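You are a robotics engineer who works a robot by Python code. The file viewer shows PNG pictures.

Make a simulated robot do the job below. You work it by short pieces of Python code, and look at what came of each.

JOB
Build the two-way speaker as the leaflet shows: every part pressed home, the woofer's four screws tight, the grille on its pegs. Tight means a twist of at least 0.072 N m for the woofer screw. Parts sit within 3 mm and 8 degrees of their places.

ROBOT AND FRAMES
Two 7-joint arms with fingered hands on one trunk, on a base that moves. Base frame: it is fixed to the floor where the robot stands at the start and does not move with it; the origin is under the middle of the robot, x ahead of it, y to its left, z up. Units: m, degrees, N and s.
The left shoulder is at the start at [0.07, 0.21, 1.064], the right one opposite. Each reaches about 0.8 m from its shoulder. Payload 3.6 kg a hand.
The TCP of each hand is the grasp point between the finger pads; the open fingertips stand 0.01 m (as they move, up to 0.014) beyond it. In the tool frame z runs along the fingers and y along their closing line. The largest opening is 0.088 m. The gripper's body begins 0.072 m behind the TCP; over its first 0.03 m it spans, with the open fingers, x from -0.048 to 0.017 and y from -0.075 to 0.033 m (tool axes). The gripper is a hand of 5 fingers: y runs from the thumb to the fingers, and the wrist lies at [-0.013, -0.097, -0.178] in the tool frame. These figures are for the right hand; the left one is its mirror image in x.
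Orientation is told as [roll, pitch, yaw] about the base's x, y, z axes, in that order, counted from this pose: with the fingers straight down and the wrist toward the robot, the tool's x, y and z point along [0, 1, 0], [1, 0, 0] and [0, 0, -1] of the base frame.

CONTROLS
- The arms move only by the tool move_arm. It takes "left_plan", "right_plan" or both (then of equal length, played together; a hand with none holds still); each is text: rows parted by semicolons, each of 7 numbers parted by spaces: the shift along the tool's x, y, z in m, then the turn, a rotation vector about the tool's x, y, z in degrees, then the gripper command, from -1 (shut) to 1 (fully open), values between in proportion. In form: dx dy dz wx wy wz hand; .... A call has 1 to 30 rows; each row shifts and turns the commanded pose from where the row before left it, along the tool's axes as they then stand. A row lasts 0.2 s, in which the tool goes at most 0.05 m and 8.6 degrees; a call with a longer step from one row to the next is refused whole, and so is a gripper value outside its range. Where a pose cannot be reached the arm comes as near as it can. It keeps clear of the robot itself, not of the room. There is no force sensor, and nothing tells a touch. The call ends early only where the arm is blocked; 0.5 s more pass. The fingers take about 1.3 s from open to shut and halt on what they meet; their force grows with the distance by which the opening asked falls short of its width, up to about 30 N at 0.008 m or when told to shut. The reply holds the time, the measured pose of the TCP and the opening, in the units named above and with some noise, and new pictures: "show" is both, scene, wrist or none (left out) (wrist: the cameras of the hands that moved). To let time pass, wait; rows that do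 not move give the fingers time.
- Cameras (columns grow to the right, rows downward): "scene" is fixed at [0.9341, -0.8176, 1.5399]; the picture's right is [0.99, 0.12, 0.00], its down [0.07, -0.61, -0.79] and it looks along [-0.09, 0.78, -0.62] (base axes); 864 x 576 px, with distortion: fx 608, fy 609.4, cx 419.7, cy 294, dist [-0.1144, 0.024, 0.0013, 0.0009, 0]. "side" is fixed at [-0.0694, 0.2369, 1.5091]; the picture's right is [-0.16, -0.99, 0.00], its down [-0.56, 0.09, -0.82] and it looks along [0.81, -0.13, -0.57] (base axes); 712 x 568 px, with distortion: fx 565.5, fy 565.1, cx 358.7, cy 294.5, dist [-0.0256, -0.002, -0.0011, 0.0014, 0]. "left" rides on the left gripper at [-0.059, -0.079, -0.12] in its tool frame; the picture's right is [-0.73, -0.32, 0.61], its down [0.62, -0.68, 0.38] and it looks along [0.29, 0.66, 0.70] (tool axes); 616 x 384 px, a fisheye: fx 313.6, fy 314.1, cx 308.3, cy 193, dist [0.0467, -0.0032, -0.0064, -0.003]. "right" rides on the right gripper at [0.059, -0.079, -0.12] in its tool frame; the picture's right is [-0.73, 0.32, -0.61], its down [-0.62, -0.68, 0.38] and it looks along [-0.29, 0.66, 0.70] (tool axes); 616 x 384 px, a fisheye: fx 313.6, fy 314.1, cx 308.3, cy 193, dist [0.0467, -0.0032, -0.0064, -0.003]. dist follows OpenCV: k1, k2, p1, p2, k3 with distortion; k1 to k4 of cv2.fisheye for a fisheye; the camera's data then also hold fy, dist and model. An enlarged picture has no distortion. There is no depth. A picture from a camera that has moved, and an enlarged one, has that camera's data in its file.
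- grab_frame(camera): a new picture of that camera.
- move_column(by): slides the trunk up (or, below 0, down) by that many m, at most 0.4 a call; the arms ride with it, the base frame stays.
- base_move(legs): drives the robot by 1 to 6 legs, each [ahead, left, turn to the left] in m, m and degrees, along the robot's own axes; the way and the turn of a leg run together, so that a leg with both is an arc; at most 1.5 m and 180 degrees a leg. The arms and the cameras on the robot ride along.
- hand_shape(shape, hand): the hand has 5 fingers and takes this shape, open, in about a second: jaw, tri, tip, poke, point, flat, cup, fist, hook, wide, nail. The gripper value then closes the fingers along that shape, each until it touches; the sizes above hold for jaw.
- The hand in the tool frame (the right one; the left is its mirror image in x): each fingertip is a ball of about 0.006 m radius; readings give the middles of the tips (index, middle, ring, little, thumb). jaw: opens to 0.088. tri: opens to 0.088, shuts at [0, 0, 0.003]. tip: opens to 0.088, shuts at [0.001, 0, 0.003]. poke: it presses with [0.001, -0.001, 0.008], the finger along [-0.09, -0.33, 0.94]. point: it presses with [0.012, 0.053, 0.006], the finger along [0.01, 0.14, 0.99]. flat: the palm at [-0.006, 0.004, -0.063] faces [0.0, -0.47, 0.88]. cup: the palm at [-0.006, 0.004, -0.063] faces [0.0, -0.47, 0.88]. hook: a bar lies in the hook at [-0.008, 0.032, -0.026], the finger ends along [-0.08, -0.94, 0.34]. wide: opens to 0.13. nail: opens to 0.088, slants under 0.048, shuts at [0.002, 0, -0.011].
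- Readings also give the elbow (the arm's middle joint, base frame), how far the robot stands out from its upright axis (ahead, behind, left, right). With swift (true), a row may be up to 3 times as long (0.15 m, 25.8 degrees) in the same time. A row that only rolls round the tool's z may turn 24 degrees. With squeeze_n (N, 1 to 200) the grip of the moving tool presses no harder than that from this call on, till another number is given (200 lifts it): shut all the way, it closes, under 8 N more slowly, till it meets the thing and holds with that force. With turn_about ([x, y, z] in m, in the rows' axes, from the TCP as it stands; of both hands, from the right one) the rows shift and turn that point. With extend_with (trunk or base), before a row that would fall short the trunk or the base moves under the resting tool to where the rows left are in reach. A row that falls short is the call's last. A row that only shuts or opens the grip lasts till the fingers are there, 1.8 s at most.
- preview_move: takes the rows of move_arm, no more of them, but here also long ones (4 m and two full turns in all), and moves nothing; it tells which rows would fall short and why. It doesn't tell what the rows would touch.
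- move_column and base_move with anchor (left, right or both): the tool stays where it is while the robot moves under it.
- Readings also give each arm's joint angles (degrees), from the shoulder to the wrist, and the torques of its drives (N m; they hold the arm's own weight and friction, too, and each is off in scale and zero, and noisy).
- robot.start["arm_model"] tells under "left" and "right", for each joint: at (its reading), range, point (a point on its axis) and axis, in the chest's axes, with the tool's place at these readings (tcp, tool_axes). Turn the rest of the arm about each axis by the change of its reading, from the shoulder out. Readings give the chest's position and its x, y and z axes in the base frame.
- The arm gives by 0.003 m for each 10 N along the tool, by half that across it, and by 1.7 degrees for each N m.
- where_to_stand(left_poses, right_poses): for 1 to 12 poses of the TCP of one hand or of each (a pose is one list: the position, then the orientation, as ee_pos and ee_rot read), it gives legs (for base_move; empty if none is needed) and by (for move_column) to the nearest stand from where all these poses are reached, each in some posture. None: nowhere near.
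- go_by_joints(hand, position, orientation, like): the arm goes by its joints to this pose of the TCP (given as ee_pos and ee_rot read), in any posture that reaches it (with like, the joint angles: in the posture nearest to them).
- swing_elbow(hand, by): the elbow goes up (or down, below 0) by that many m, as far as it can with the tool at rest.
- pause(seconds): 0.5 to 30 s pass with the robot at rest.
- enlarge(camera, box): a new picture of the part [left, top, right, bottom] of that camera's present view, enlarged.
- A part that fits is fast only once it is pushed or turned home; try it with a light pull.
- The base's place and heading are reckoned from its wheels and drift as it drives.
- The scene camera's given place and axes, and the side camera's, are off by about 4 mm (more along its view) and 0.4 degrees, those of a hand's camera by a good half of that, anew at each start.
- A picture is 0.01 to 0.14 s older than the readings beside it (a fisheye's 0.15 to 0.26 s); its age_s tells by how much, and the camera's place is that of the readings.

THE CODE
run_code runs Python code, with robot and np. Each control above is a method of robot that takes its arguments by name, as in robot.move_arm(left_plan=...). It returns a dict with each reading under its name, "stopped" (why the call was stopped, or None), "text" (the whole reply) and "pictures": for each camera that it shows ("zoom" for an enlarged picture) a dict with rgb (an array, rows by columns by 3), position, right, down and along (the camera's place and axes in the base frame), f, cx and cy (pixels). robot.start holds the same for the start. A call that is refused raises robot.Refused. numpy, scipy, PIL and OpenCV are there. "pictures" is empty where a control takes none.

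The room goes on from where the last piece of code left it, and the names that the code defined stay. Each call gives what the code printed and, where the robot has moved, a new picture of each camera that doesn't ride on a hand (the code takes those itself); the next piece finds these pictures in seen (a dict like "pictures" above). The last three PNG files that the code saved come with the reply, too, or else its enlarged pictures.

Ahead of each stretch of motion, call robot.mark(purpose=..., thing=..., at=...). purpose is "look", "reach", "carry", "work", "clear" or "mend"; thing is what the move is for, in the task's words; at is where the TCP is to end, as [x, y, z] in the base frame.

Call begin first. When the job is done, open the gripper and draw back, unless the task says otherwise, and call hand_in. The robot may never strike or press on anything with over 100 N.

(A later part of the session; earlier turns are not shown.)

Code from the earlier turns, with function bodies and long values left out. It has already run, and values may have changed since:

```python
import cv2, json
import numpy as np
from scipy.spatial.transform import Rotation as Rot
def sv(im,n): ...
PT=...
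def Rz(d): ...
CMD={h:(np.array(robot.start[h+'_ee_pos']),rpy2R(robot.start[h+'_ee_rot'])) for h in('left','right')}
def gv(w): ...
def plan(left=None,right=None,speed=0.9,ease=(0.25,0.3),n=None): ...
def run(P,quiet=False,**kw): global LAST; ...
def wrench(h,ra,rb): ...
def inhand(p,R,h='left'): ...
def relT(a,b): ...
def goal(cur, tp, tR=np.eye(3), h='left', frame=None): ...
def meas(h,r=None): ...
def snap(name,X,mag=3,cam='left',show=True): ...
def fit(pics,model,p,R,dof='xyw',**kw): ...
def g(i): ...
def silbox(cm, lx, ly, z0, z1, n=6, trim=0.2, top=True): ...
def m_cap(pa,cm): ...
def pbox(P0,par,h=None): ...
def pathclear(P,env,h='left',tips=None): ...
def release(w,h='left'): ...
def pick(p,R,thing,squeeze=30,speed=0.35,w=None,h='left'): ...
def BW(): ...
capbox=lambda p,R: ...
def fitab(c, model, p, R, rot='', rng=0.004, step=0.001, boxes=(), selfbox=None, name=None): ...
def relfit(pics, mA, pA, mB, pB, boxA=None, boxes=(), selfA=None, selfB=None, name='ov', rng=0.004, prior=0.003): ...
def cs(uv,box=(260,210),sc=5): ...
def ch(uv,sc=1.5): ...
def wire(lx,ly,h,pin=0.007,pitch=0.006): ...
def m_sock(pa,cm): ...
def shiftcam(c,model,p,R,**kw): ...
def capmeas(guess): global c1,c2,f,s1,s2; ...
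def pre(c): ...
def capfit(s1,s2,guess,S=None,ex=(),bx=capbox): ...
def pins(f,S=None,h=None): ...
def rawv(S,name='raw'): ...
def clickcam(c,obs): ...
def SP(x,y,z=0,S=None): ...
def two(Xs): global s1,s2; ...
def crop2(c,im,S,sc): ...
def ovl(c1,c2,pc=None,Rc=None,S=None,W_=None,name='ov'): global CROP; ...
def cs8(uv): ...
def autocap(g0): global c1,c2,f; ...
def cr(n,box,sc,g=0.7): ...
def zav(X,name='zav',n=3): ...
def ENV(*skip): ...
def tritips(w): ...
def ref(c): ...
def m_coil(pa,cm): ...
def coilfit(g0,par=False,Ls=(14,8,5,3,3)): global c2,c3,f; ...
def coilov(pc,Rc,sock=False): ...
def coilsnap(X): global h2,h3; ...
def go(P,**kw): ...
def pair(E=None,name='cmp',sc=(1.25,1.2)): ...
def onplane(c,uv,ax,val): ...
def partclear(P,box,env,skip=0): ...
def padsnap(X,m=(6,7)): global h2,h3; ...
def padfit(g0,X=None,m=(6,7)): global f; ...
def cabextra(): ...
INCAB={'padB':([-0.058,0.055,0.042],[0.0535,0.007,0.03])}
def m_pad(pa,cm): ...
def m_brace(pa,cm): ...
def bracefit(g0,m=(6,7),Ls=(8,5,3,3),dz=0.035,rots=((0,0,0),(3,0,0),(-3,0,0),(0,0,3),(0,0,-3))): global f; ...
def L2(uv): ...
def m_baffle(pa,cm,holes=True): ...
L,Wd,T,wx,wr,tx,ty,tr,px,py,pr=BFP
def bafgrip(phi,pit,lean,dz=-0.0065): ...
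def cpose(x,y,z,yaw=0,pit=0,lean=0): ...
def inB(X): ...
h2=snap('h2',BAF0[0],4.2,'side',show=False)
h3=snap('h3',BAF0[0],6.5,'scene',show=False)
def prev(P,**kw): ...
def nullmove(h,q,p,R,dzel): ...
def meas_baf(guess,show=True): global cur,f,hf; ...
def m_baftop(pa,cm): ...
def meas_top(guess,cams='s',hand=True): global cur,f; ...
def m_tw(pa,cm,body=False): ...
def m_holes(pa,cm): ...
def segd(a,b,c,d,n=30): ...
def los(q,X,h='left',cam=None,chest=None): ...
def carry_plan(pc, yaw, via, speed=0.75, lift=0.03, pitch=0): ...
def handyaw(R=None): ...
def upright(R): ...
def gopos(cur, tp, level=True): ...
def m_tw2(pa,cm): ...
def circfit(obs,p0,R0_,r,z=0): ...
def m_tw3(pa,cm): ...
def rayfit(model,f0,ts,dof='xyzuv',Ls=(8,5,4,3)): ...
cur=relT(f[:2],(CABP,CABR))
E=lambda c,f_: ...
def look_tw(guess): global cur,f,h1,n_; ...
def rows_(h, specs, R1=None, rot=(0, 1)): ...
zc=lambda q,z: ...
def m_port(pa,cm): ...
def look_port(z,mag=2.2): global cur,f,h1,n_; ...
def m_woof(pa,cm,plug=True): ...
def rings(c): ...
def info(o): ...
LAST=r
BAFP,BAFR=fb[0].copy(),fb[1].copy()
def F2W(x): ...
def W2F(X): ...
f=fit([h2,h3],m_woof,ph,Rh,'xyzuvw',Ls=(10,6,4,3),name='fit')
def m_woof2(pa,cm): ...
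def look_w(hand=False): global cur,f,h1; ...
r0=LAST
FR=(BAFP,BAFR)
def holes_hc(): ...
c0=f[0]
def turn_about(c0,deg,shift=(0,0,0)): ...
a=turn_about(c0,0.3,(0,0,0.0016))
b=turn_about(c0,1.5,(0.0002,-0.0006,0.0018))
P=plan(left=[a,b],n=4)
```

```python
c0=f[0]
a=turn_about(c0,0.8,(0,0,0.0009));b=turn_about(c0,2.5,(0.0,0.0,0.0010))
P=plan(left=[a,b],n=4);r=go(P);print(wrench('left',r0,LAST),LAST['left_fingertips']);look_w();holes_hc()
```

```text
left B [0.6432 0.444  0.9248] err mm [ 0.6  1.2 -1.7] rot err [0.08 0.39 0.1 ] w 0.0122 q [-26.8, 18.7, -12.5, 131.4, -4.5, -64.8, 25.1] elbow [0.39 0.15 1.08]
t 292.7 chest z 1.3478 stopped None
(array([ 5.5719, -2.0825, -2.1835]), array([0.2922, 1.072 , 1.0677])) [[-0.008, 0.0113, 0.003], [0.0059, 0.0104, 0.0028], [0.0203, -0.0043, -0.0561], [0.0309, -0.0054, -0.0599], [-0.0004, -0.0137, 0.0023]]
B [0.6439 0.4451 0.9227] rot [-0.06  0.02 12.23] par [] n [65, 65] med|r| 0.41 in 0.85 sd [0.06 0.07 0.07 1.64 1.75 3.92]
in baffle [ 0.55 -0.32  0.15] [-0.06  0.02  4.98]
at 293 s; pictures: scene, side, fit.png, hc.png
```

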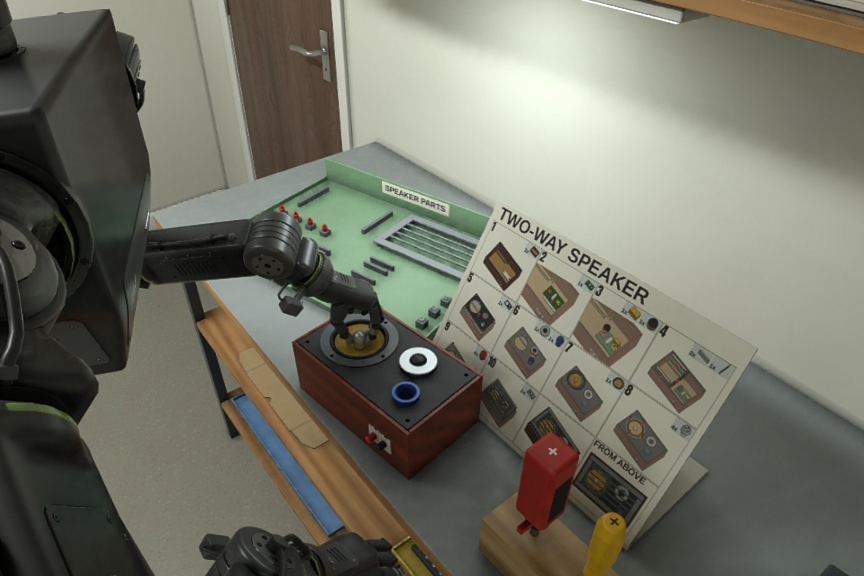

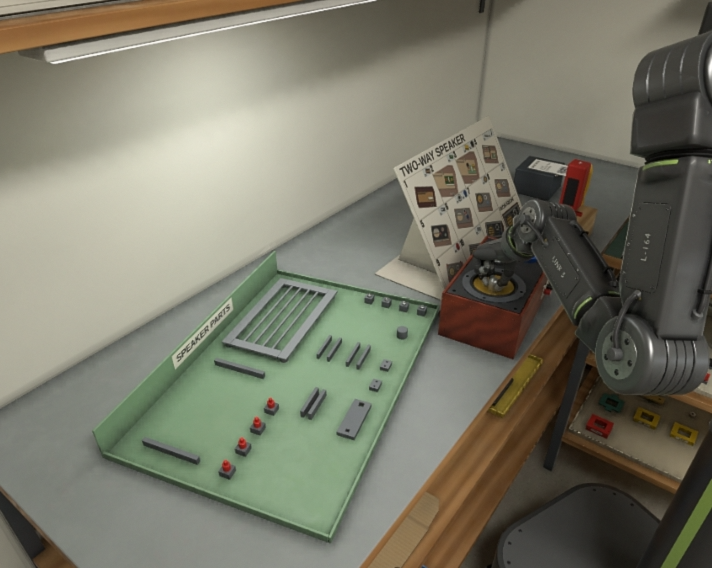

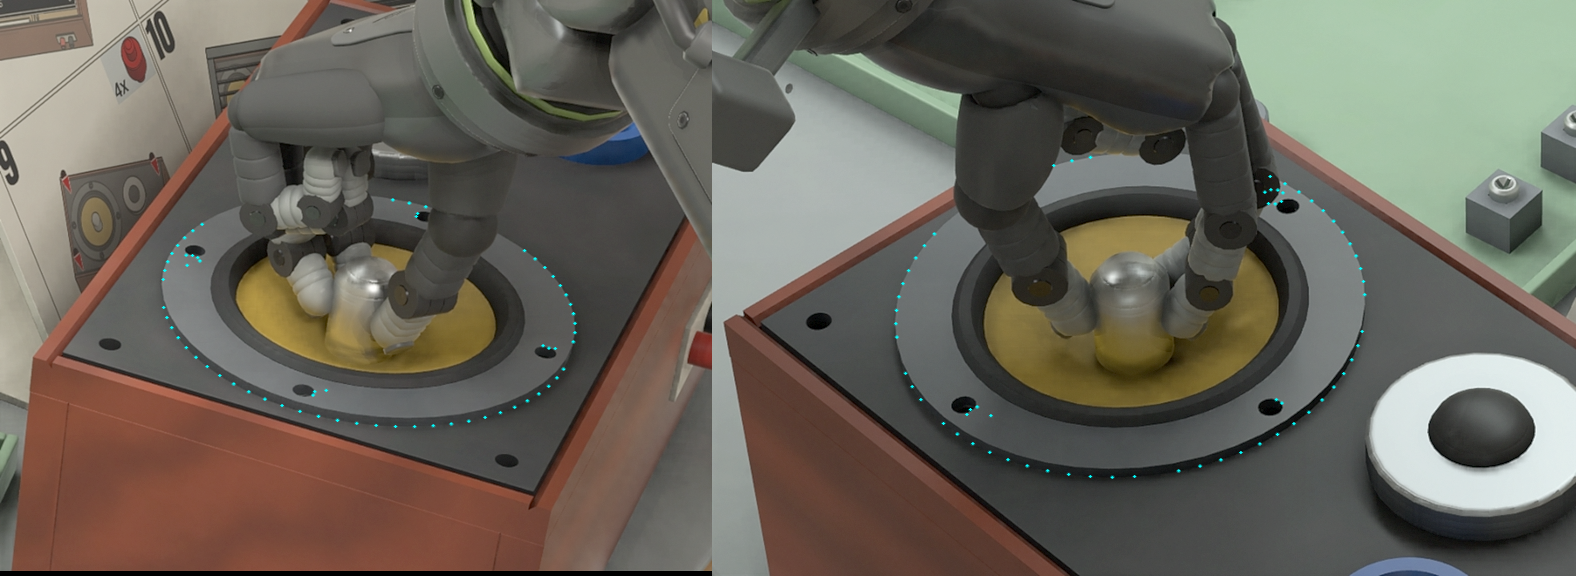

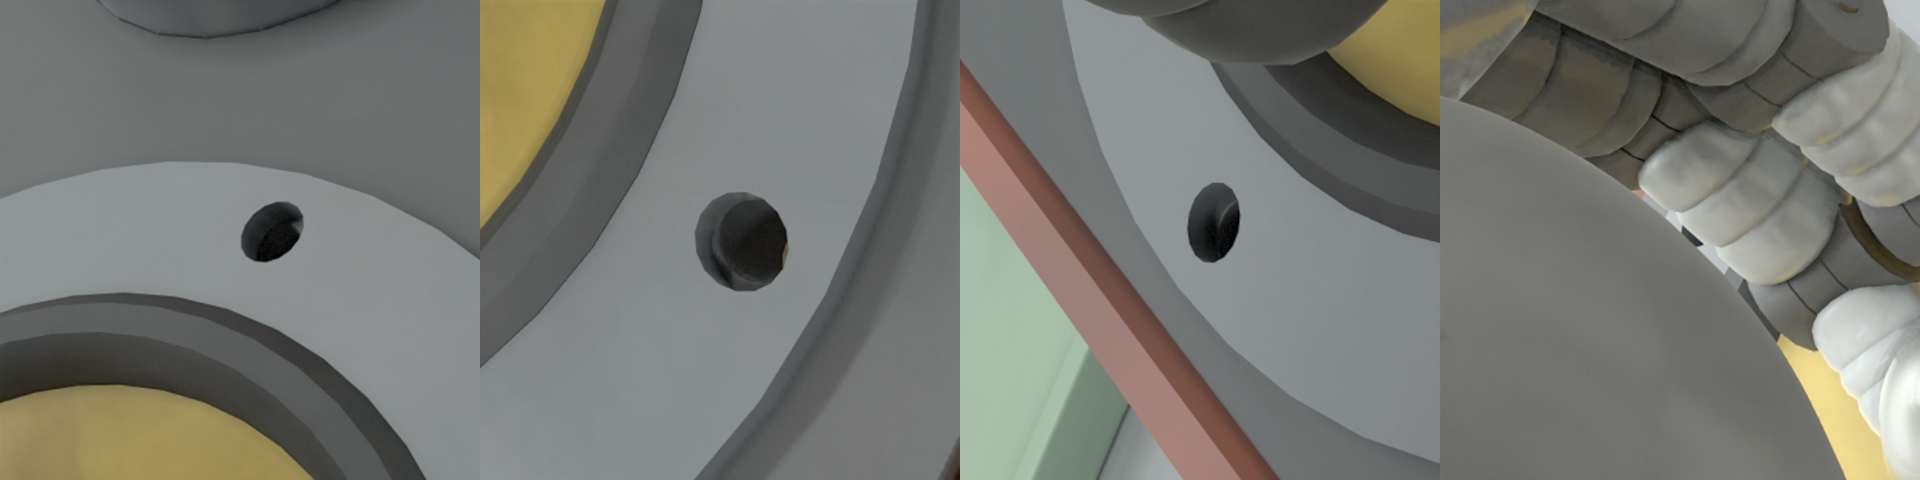

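```python
def look_ws(snapit=True):
    global f,cur
    X=F2W([wx,0,0.003])
    if snapit: padsnap(X,(6.5,6))
    f=fit([h2,h3],m_woof2,X,BAFR@Rz(-0.5),'xyzuvw',Ls=(8,5,4,3),name='fit')
    cur=relT(f[:2],(BAFP,BAFR));print('in baffle',np.round((cur[0]-[wx,0,0.003])*1000,2),np.round(Rot.from_matrix(cur[1]).as_euler('xyz',degrees=True),2))
    print('hole offsets',[np.round((cur[0]+cur[1]@[0.053*x,0.053*y,0]-[wx+0.053*x,0.053*y,0])[:2]*1000,2).tolist() for x,y in((1,0),(0,-1),(-1,0),(0,1))])
look_ws(False)
```

```text
B [0.6439 0.4451 0.9227] rot [ 0.   -0.03  6.14] par [] n [91, 82] med|r| 0.37 in 0.96 sd [0.05 0.06 0.05 1.26 1.36 1.63]
in baffle [ 0.57 -0.3   0.17] [ 0.   -0.03 -1.12]
hole offsets [[0.56, -1.33], [-0.46, -0.29], [0.58, 0.73], [1.61, -0.31]]
at 293 s; pictures: fit.png
```

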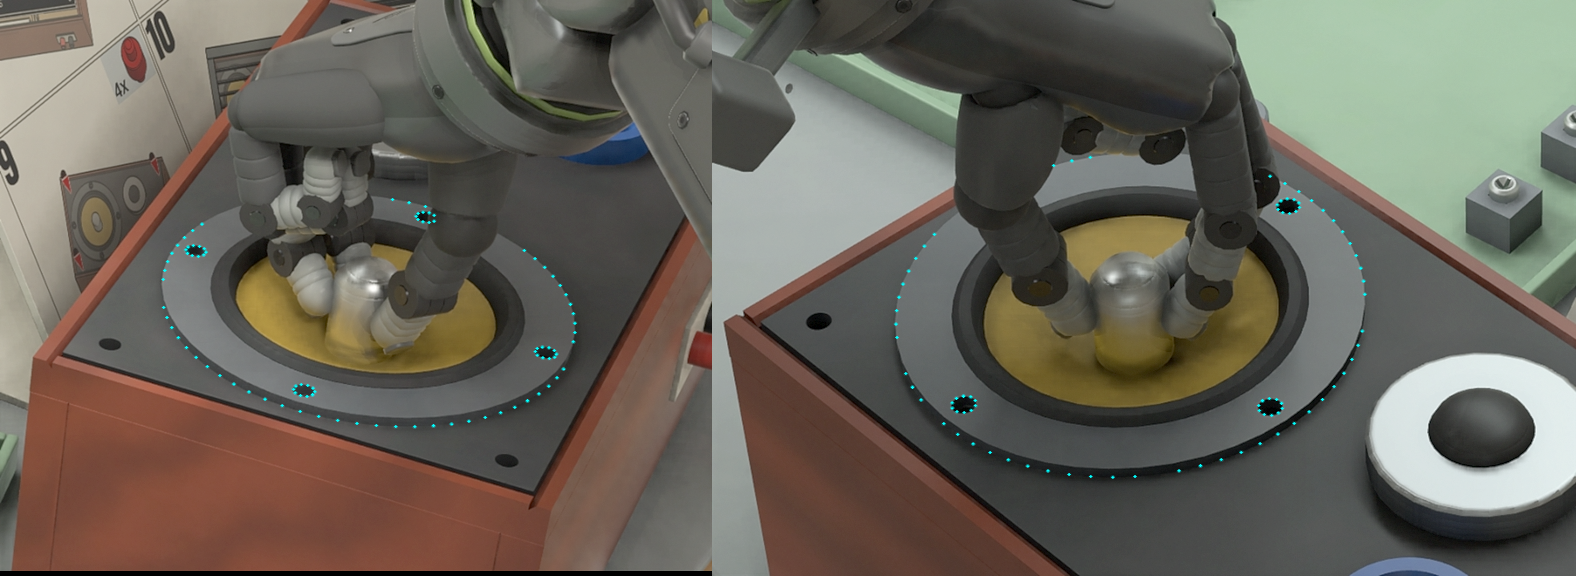

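```python
c0=f[0]
b=turn_about(c0,2.5,(-0.0007,0.0006,0.0002))
P=plan(left=[b],n=4);r=go(P);print(wrench('left',r0,LAST),LAST['left_fingertips']);look_ws()
```

```text
left B [0.6424 0.4457 0.9259] err mm [ 0.4  2.4 -0.8] rot err [-0.11  0.07  0.22] w 0.0114 q [-26.9, 17.1, -12.2, 131.4, -6.3, -65.7, 26.4] elbow [0.4  0.14 1.07]
t 293.9 chest z 1.3478 stopped None
(array([ 6.609 , -2.5932, -2.741 ]), array([0.3534, 1.2131, 1.2467])) [[-0.0075, 0.0113, 0.004], [0.0059, 0.0104, 0.0028], [0.0203, -0.0043, -0.0561], [0.0309, -0.0054, -0.0599], [-0.0004, -0.0137, 0.0023]]
B [0.6435 0.4456 0.9227] rot [-0.   -0.03  8.9 ] par [] n [93, 83] med|r| 0.34 in 0.95 sd [0.05 0.06 0.05 1.19 1.3  1.57]
in baffle [0.25 0.21 0.16] [-0.   -0.03  1.64]
hole offsets [[0.23, 1.73], [1.77, 0.23], [0.27, -1.31], [-1.27, 0.19]]
at 294 s; pictures: scene, side, fit.png
```

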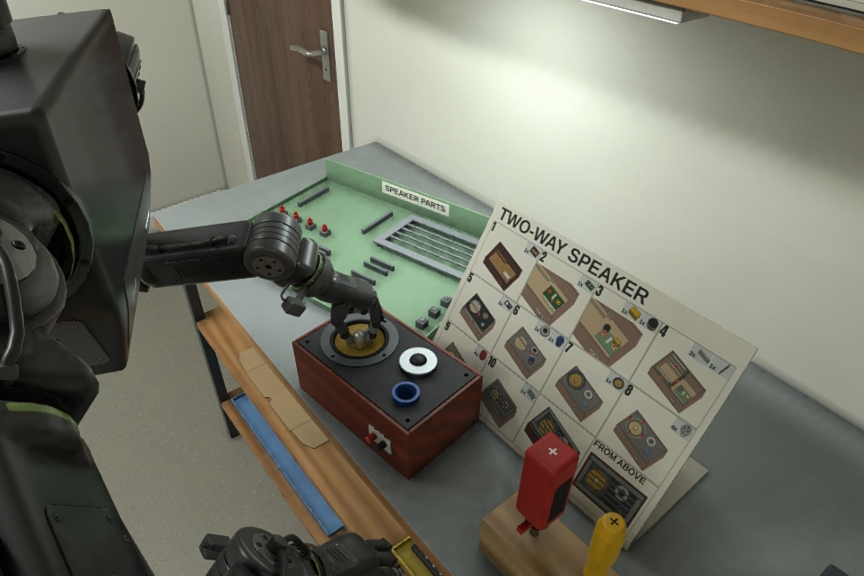

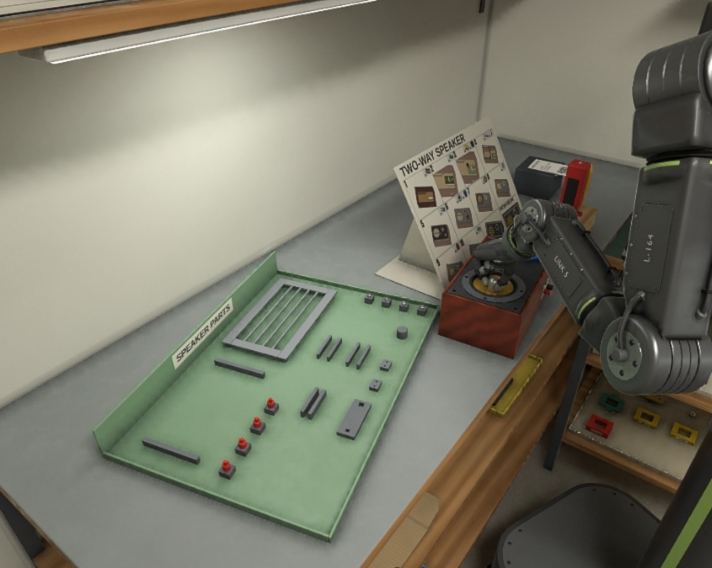

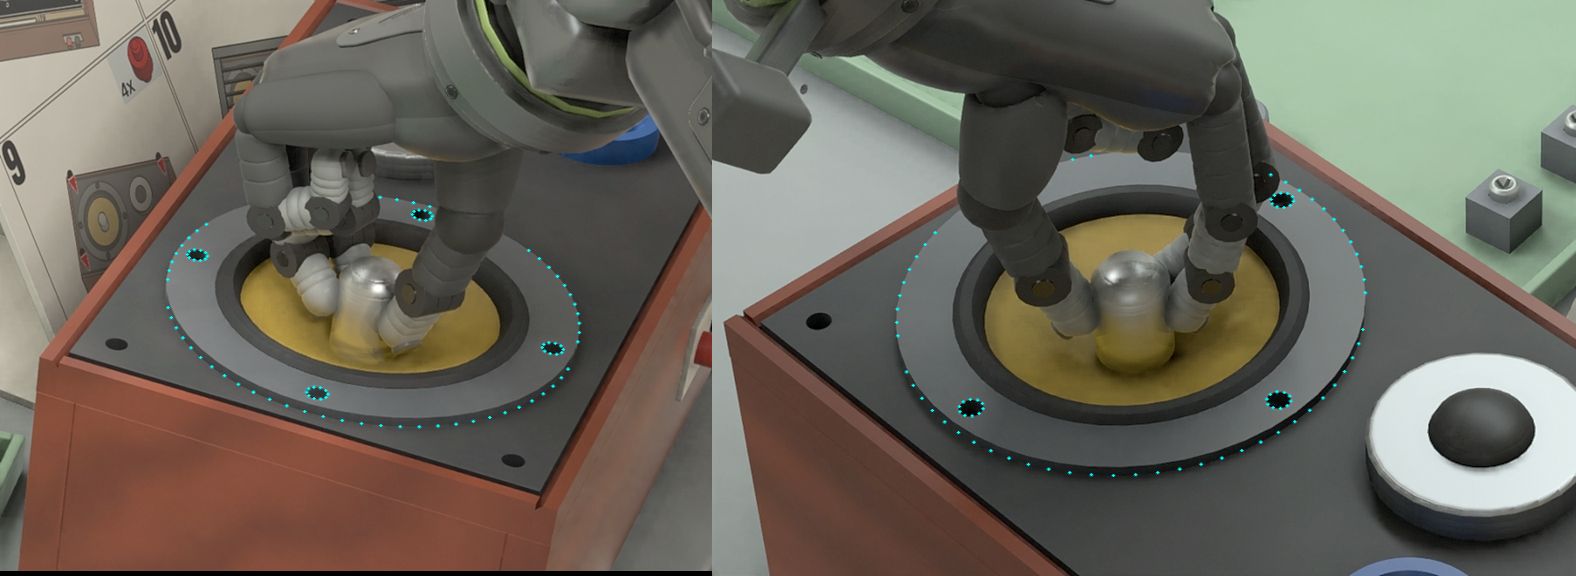

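```python
c0=f[0]
b=turn_about(c0,-5.5,(-0.0001,-0.0001,0.0))
P=plan(left=[b],n=4);r=go(P);print(wrench('left',r0,LAST),LAST['left_fingertips']);look_ws()
```

```text
left B [0.6426 0.4452 0.9257] err mm [ 0.7  2.  -1. ] rot err [0.04 0.05 0.22] w 0.011 q [-26.6, 20.8, -12.3, 131.3, -1.4, -63.7, 23.5] elbow [0.38 0.15 1.08]
t 295.0 chest z 1.3478 stopped None
(array([ 3.8914, -0.2211, -2.6512]), array([-0.0962,  0.6748,  0.3841])) [[-0.0075, 0.0113, 0.004], [0.0079, 0.0099, 0.0031], [0.0203, -0.0043, -0.0561], [0.0309, -0.0054, -0.0599], [-0.0007, -0.0143, 0.0017]]
B [0.644  0.4455 0.9227] rot [ 0.01 -0.03  9.09] par [] n [91, 82] med|r| 0.35 in 0.95 sd [0.05 0.06 0.05 1.23 1.36 1.69]
in baffle [0.73 0.02 0.15] [ 0.01 -0.03  1.84]
hole offsets [[0.7, 1.72], [2.42, 0.05], [0.75, -1.67], [-0.97, -0.0]]
at 295 s; pictures: scene, side, fit.png
```

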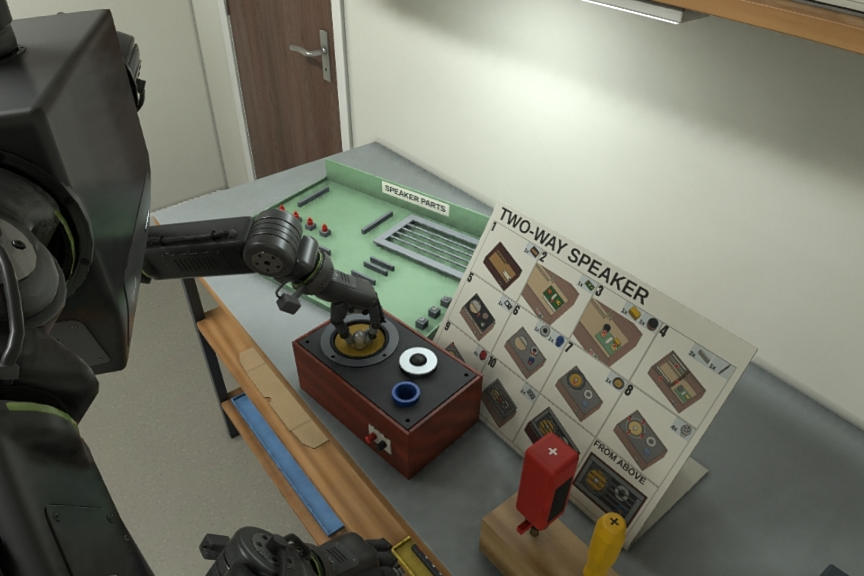

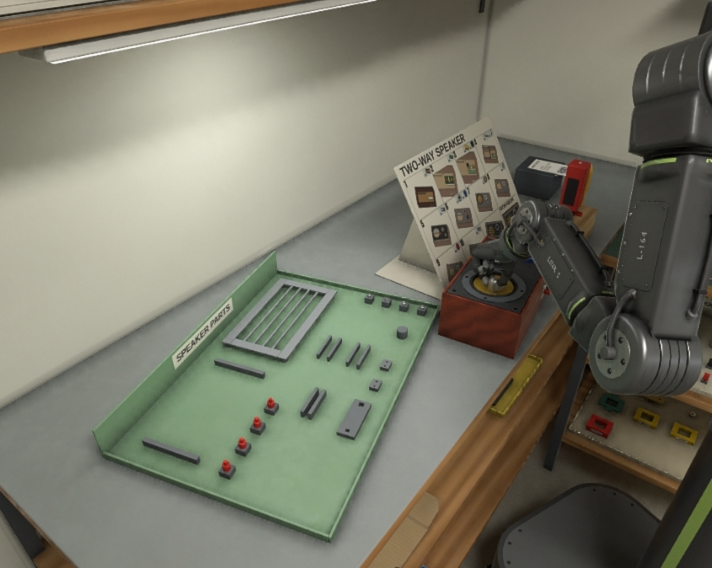

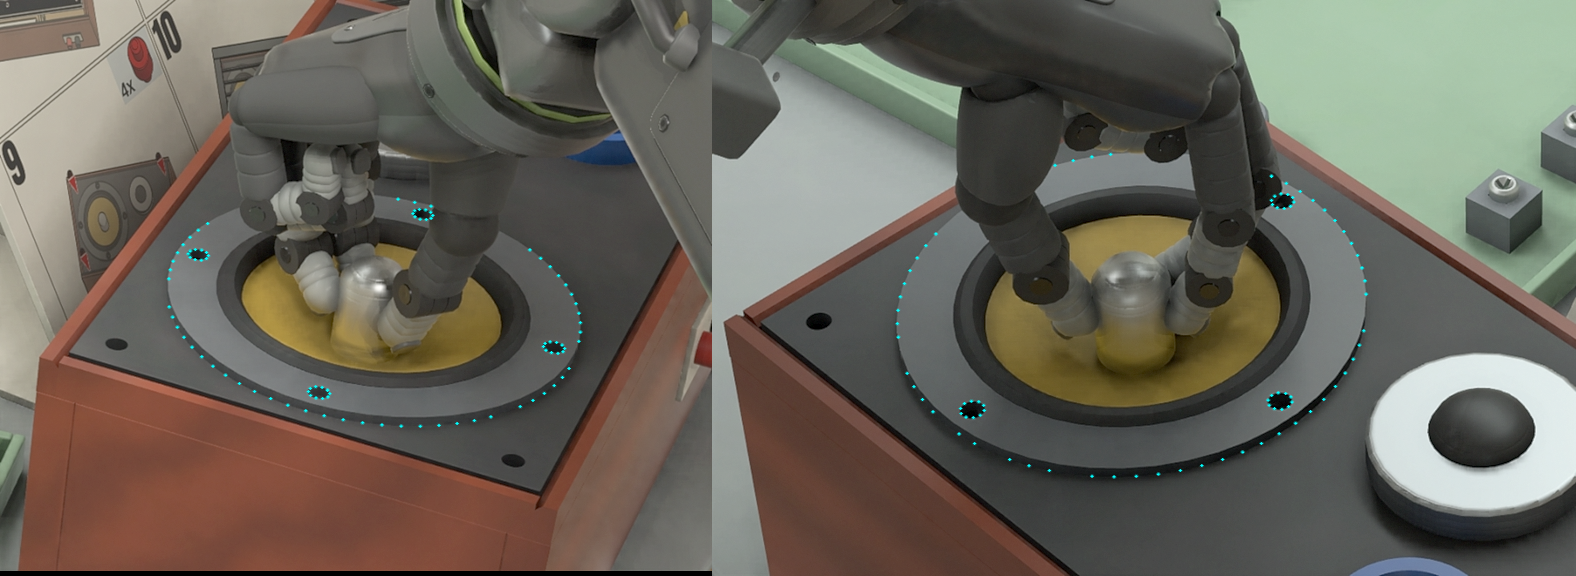

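```python
for it in range(5):
    yw=Rot.from_matrix(cur[1]).as_euler('xyz',degrees=True)[2];d=cur[0]-[wx,0,0.003]
    if yw<0.3: break
    step=-min(yw+(0.2 if yw>1.2 else 0.0),2.0)
    b=turn_about(f[0],step,(-d[0]*0.8,-d[1]*0.8,0.0))
    r=go(plan(left=[b],n=2));look_ws()
holes_hc()
```

```text
left B [0.6417 0.4454 0.9255] err mm [ 0.4  2.2 -1.2] rot err [0.02 0.19 0.21] w 0.0109 q [-26.5, 22.4, -12.3, 131.3, 0.6, -63.2, 22.4] elbow [0.37 0.16 1.08]
t 295.9 chest z 1.3478 stopped None
B [0.6436 0.4451 0.9227] rot [-0.   -0.03  8.85] par [] n [88, 83] med|r| 0.30 in 0.96 sd [0.05 0.05 0.05 1.14 1.3  1.62]
in baffle [ 0.23 -0.33  0.17] [-0.   -0.03  1.6 ]
hole offsets [[0.21, 1.15], [1.71, -0.31], [0.25, -1.81], [-1.24, -0.35]]
left B [0.6415 0.4449 0.925 ] err mm [ 0.4  1.4 -1.7] rot err [0.12 0.31 0.5 ] w 0.0105 q [-26.4, 23.4, -12.4, 131.2, 1.9, -62.7, 21.5] elbow [0.37 0.16 1.08]
t 296.7 chest z 1.3478 stopped None
B [0.6433 0.4453 0.9227] rot [ 0.   -0.03  8.67] par [] n [88, 84] med|r| 0.34 in 0.95 sd [0.06 0.06 0.05 1.17 1.34 1.68]
in baffle [ 0.01 -0.11  0.15] [ 0.   -0.03  1.42]
hole offsets [[-0.01, 1.2], [1.32, -0.1], [0.02, -1.42], [-1.3, -0.13]]
left B [0.6413 0.4458 0.9256] err mm [ 0.2  2.2 -1.1] rot err [0.07 0.16 0.62] w 0.0112 q [-26.2, 24.6, -12.4, 131.1, 3.5, -62.1, 20.6] elbow [0.37 0.17 1.09]
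t 297.3 chest z 1.3478 stopped None
B [0.6431 0.4455 0.9226] rot [ 0.02 -0.02  8.35] par [] n [87, 84] med|r| 0.38 in 0.94 sd [0.06 0.06 0.05 1.25 1.45 1.83]
in baffle [-0.19  0.14  0.13] [ 0.02 -0.02  1.1 ]
hole offsets [[-0.2, 1.15], [0.83, 0.14], [-0.18, -0.88], [-1.21, 0.13]]
left B [0.6403 0.4454 0.9255] err mm [-1.   1.8 -1.3] rot err [0.11 0.24 0.65] w 0.0106 q [-26.0, 25.3, -12.4, 131.1, 4.4, -61.8, 20.0] elbow [0.36 0.17 1.08]
t 297.9 chest z 1.3478 stopped None
B [0.6428 0.4454 0.9226] rot [ 0.02 -0.02  7.35] par [] n [85, 82] med|r| 0.33 in 0.95 sd [0.05 0.06 0.05 1.19 1.38 1.73]
in baffle [-0.56  0.13  0.15] [ 0.02 -0.02  0.1 ]
hole offsets [[-0.56, 0.22], [-0.47, 0.13], [-0.56, 0.04], [-0.65, 0.13]]
at 298 s; pictures: scene, side, fit.png, hc.png
```

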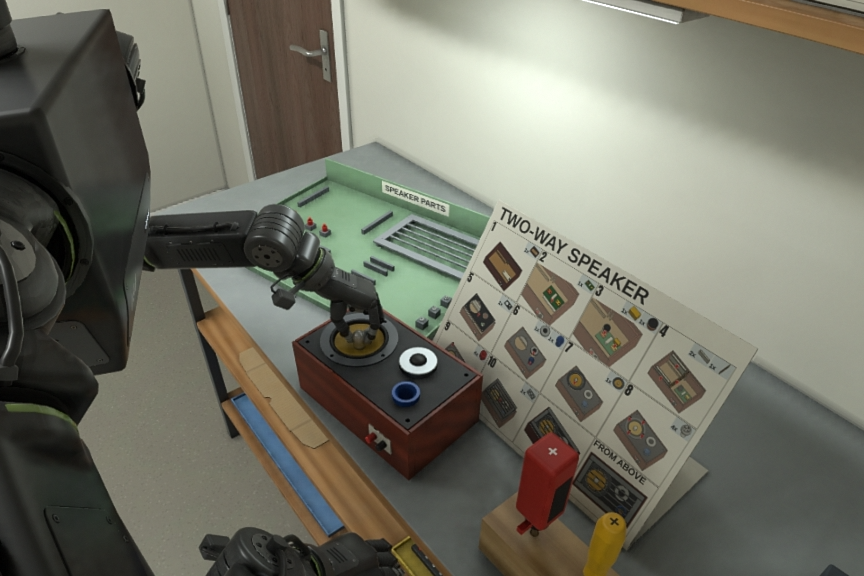

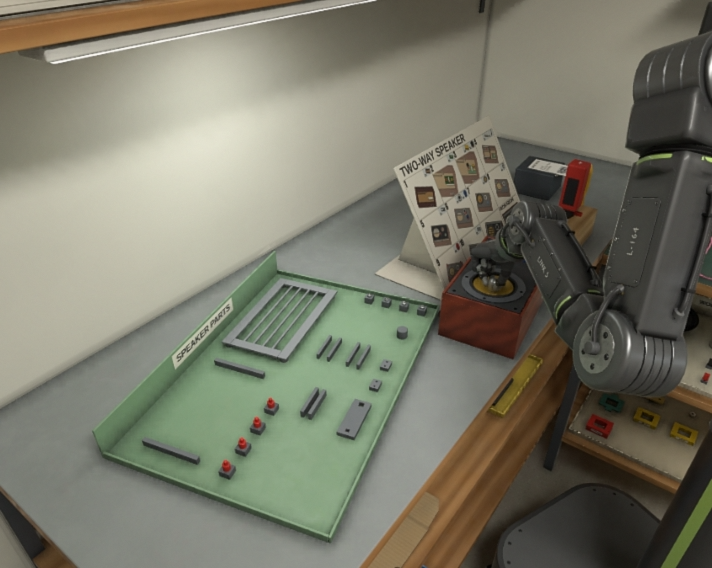

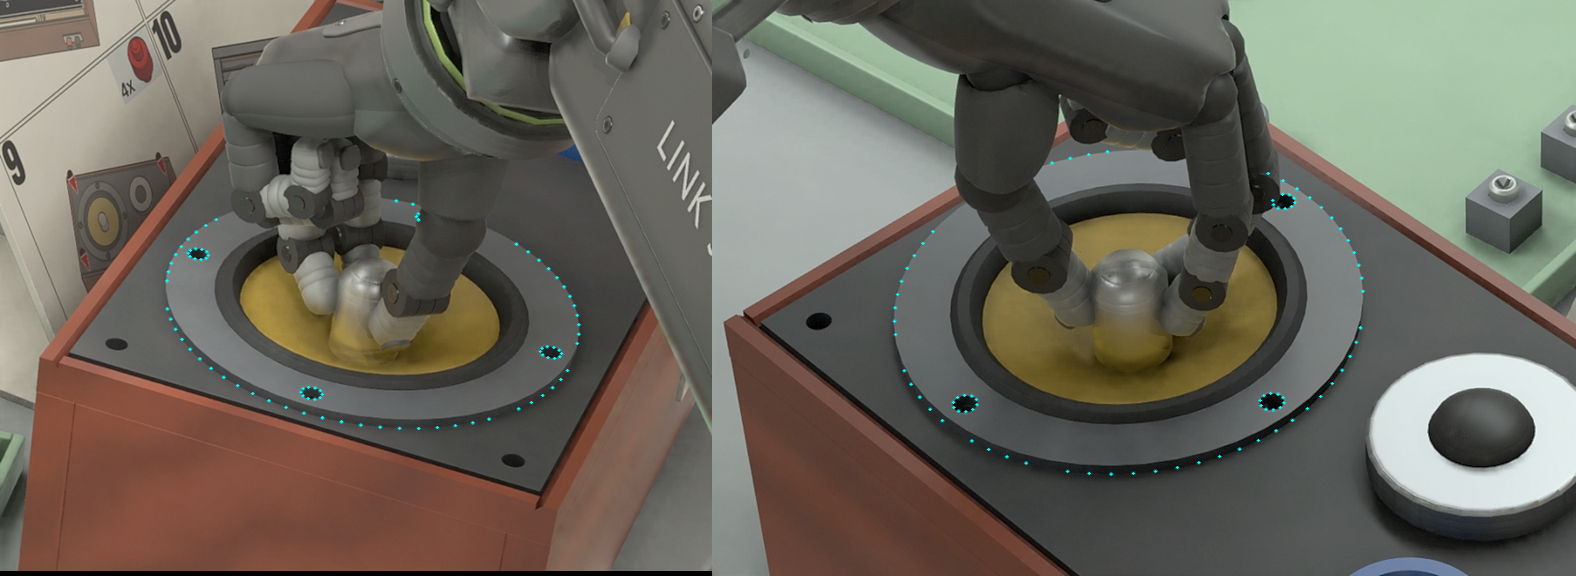

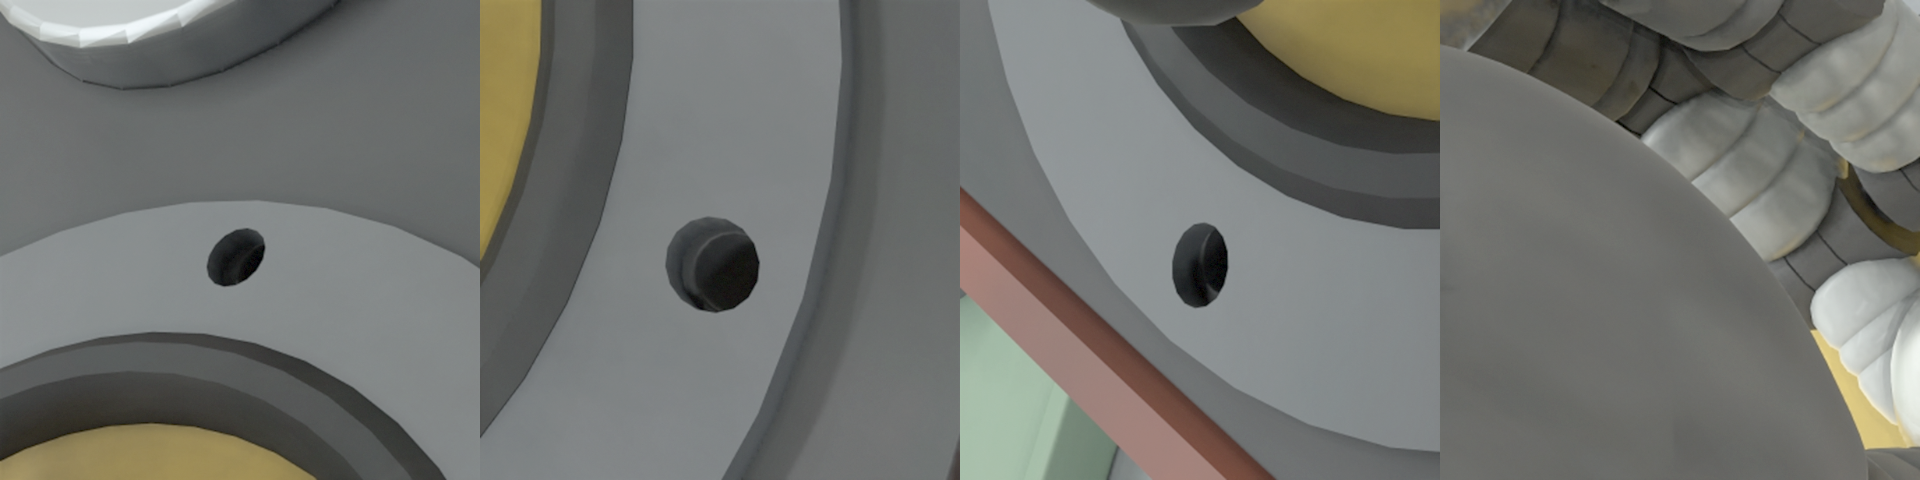

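```python
robot.mark(purpose='work',thing='press the woofer home',at=[float(x) for x in meas('left')[0]])
b=turn_about(f[0],3.0,(0.0003,-0.0001,0.0))
r=go(plan(left=[b],n=2));look_ws()
p,R=CMD['left']
r=go(plan(left=[(p+[0,0,-0.005],R)],n=3));print(wrench('left',r0,LAST));look_ws()
```

```text
left B [0.641  0.4456 0.9257] err mm [-0.6  2.2 -1. ] rot err [-0.01  0.13 -0.06] w 0.0098 q [-26.3, 23.6, -12.3, 131.2, 2.5, -62.6, 21.3] elbow [0.37 0.16 1.08]
t 298.5 chest z 1.3486 stopped None
B [0.643  0.4453 0.9226] rot [ 0.   -0.    7.25] par [] n [85, 85] med|r| 0.33 in 0.96 sd [0.05 0.06 0.05 1.21 1.38 1.65]
in baffle [-0.3  -0.05  0.13] [ 0. -0. -0.]
hole offsets [[-0.3, -0.05], [-0.3, -0.05], [-0.3, -0.05], [-0.3, -0.05]]
left B [0.6415 0.445  0.9244] err mm [-0.   1.6  2.7] rot err [ 0.27 -0.02  0.15] w 0.0102 q [-26.4, 23.4, -12.3, 130.9, 2.0, -61.9, 21.5] elbow [0.37 0.16 1.08]
t 299.5 chest z 1.3491 stopped None
(array([  4.5842,  -2.7184, -15.1145]), array([0.3836, 0.1975, 0.6469]))
B [0.6432 0.4452 0.9226] rot [-0.01 -0.03  7.25] par [] n [86, 81] med|r| 0.33 in 0.95 sd [0.06 0.06 0.05 1.24 1.38 1.64]
in baffle [-0.12 -0.18  0.14] [-0.01 -0.03 -0.01]
hole offsets [[-0.12, -0.19], [-0.13, -0.18], [-0.12, -0.17], [-0.12, -0.18]]
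at 299 s; pictures: scene, side, fit.png
```

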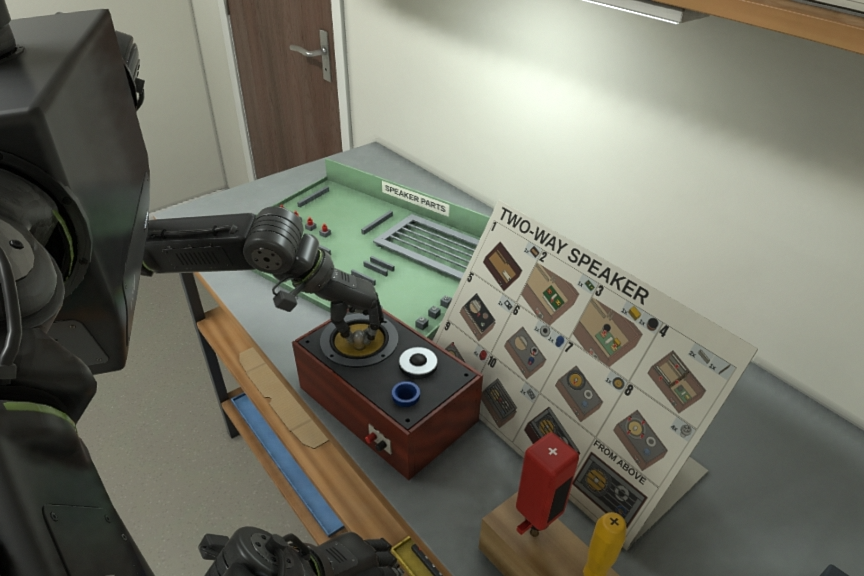

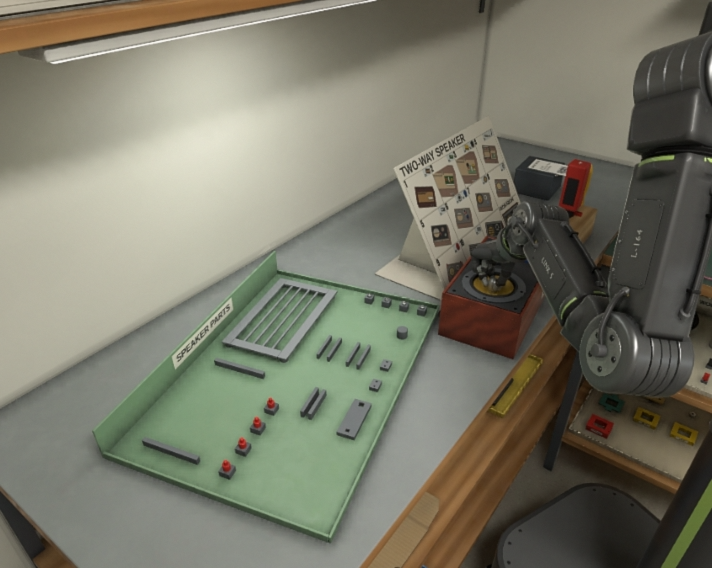

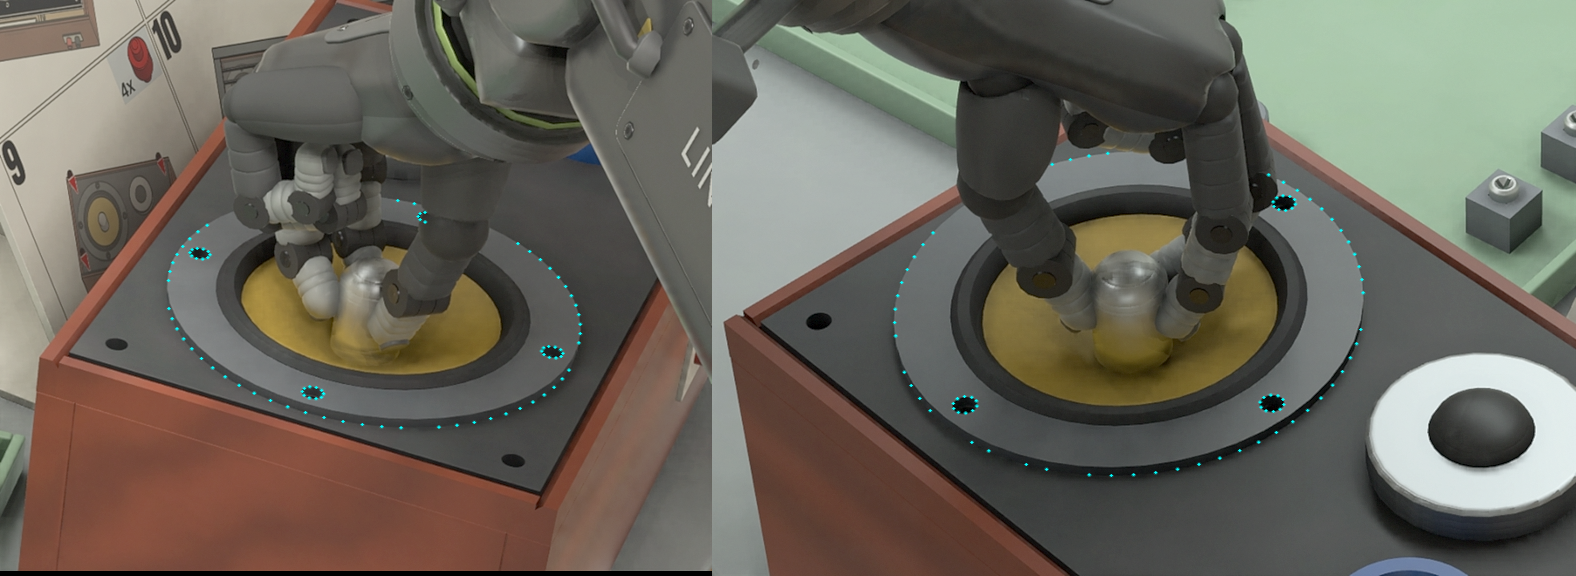

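```python
robot.mark(purpose='clear',thing='woofer',at=[float(x) for x in meas('left')[0]+[0,0,0.03]])
p,R=CMD['left']
r=run({'left':[(p+[0,0,0.001],R,gv(0.034)),(p+[0,0,0.004],R,gv(0.034)),(p+[0,0,0.006],R,gv(0.034))]})
look_ws()
INCAB['wooferin']=((wx,0,0.102),(0.045,0.045,0.003));INCAB['plug']=((wx,0,0.107),(0.01,0.01,0.009))
D0=(PT['dtop']+PT['dhole'])/2
a=snap('ds',D0+[0,0,-0.01],4,'scene',show=False);b=snap('dd',D0+[0,0,-0.01],5.5,'side',show=False)
sv(np.hstack([cv2.resize(a['rgb'],None,fx=1.25,fy=1.25)[:713],cv2.resize(b['rgb'],None,fx=1.25,fy=1.25)[:713]]),'ov.png')
padsnap(PT['s1']-[0,0,0.003],(16,18));pair(None,'cmp')
```

```text
left B [0.6419 0.4455 0.9252] err mm [ 0.3  2.1 -2.6] rot err [ 0.06 -0.01  0.14] w 0.0315 q [-26.4, 23.5, -12.2, 131.2, 2.4, -62.5, 21.4] elbow [0.37 0.16 1.08]
t 300.6 chest z 1.3481 stopped None
B [0.6432 0.4452 0.9227] rot [ 0.04 -0.05  7.24] par [] n [90, 71] med|r| 0.36 in 0.95 sd [0.06 0.06 0.05 1.39 1.43 1.76]
in baffle [-0.11 -0.17  0.16] [ 0.04 -0.05 -0.02]
hole offsets [[-0.11, -0.19], [-0.12, -0.17], [-0.11, -0.16], [-0.09, -0.17]]
at 301 s; pictures: scene, side, fit.png, ov.png, cmp.png
```

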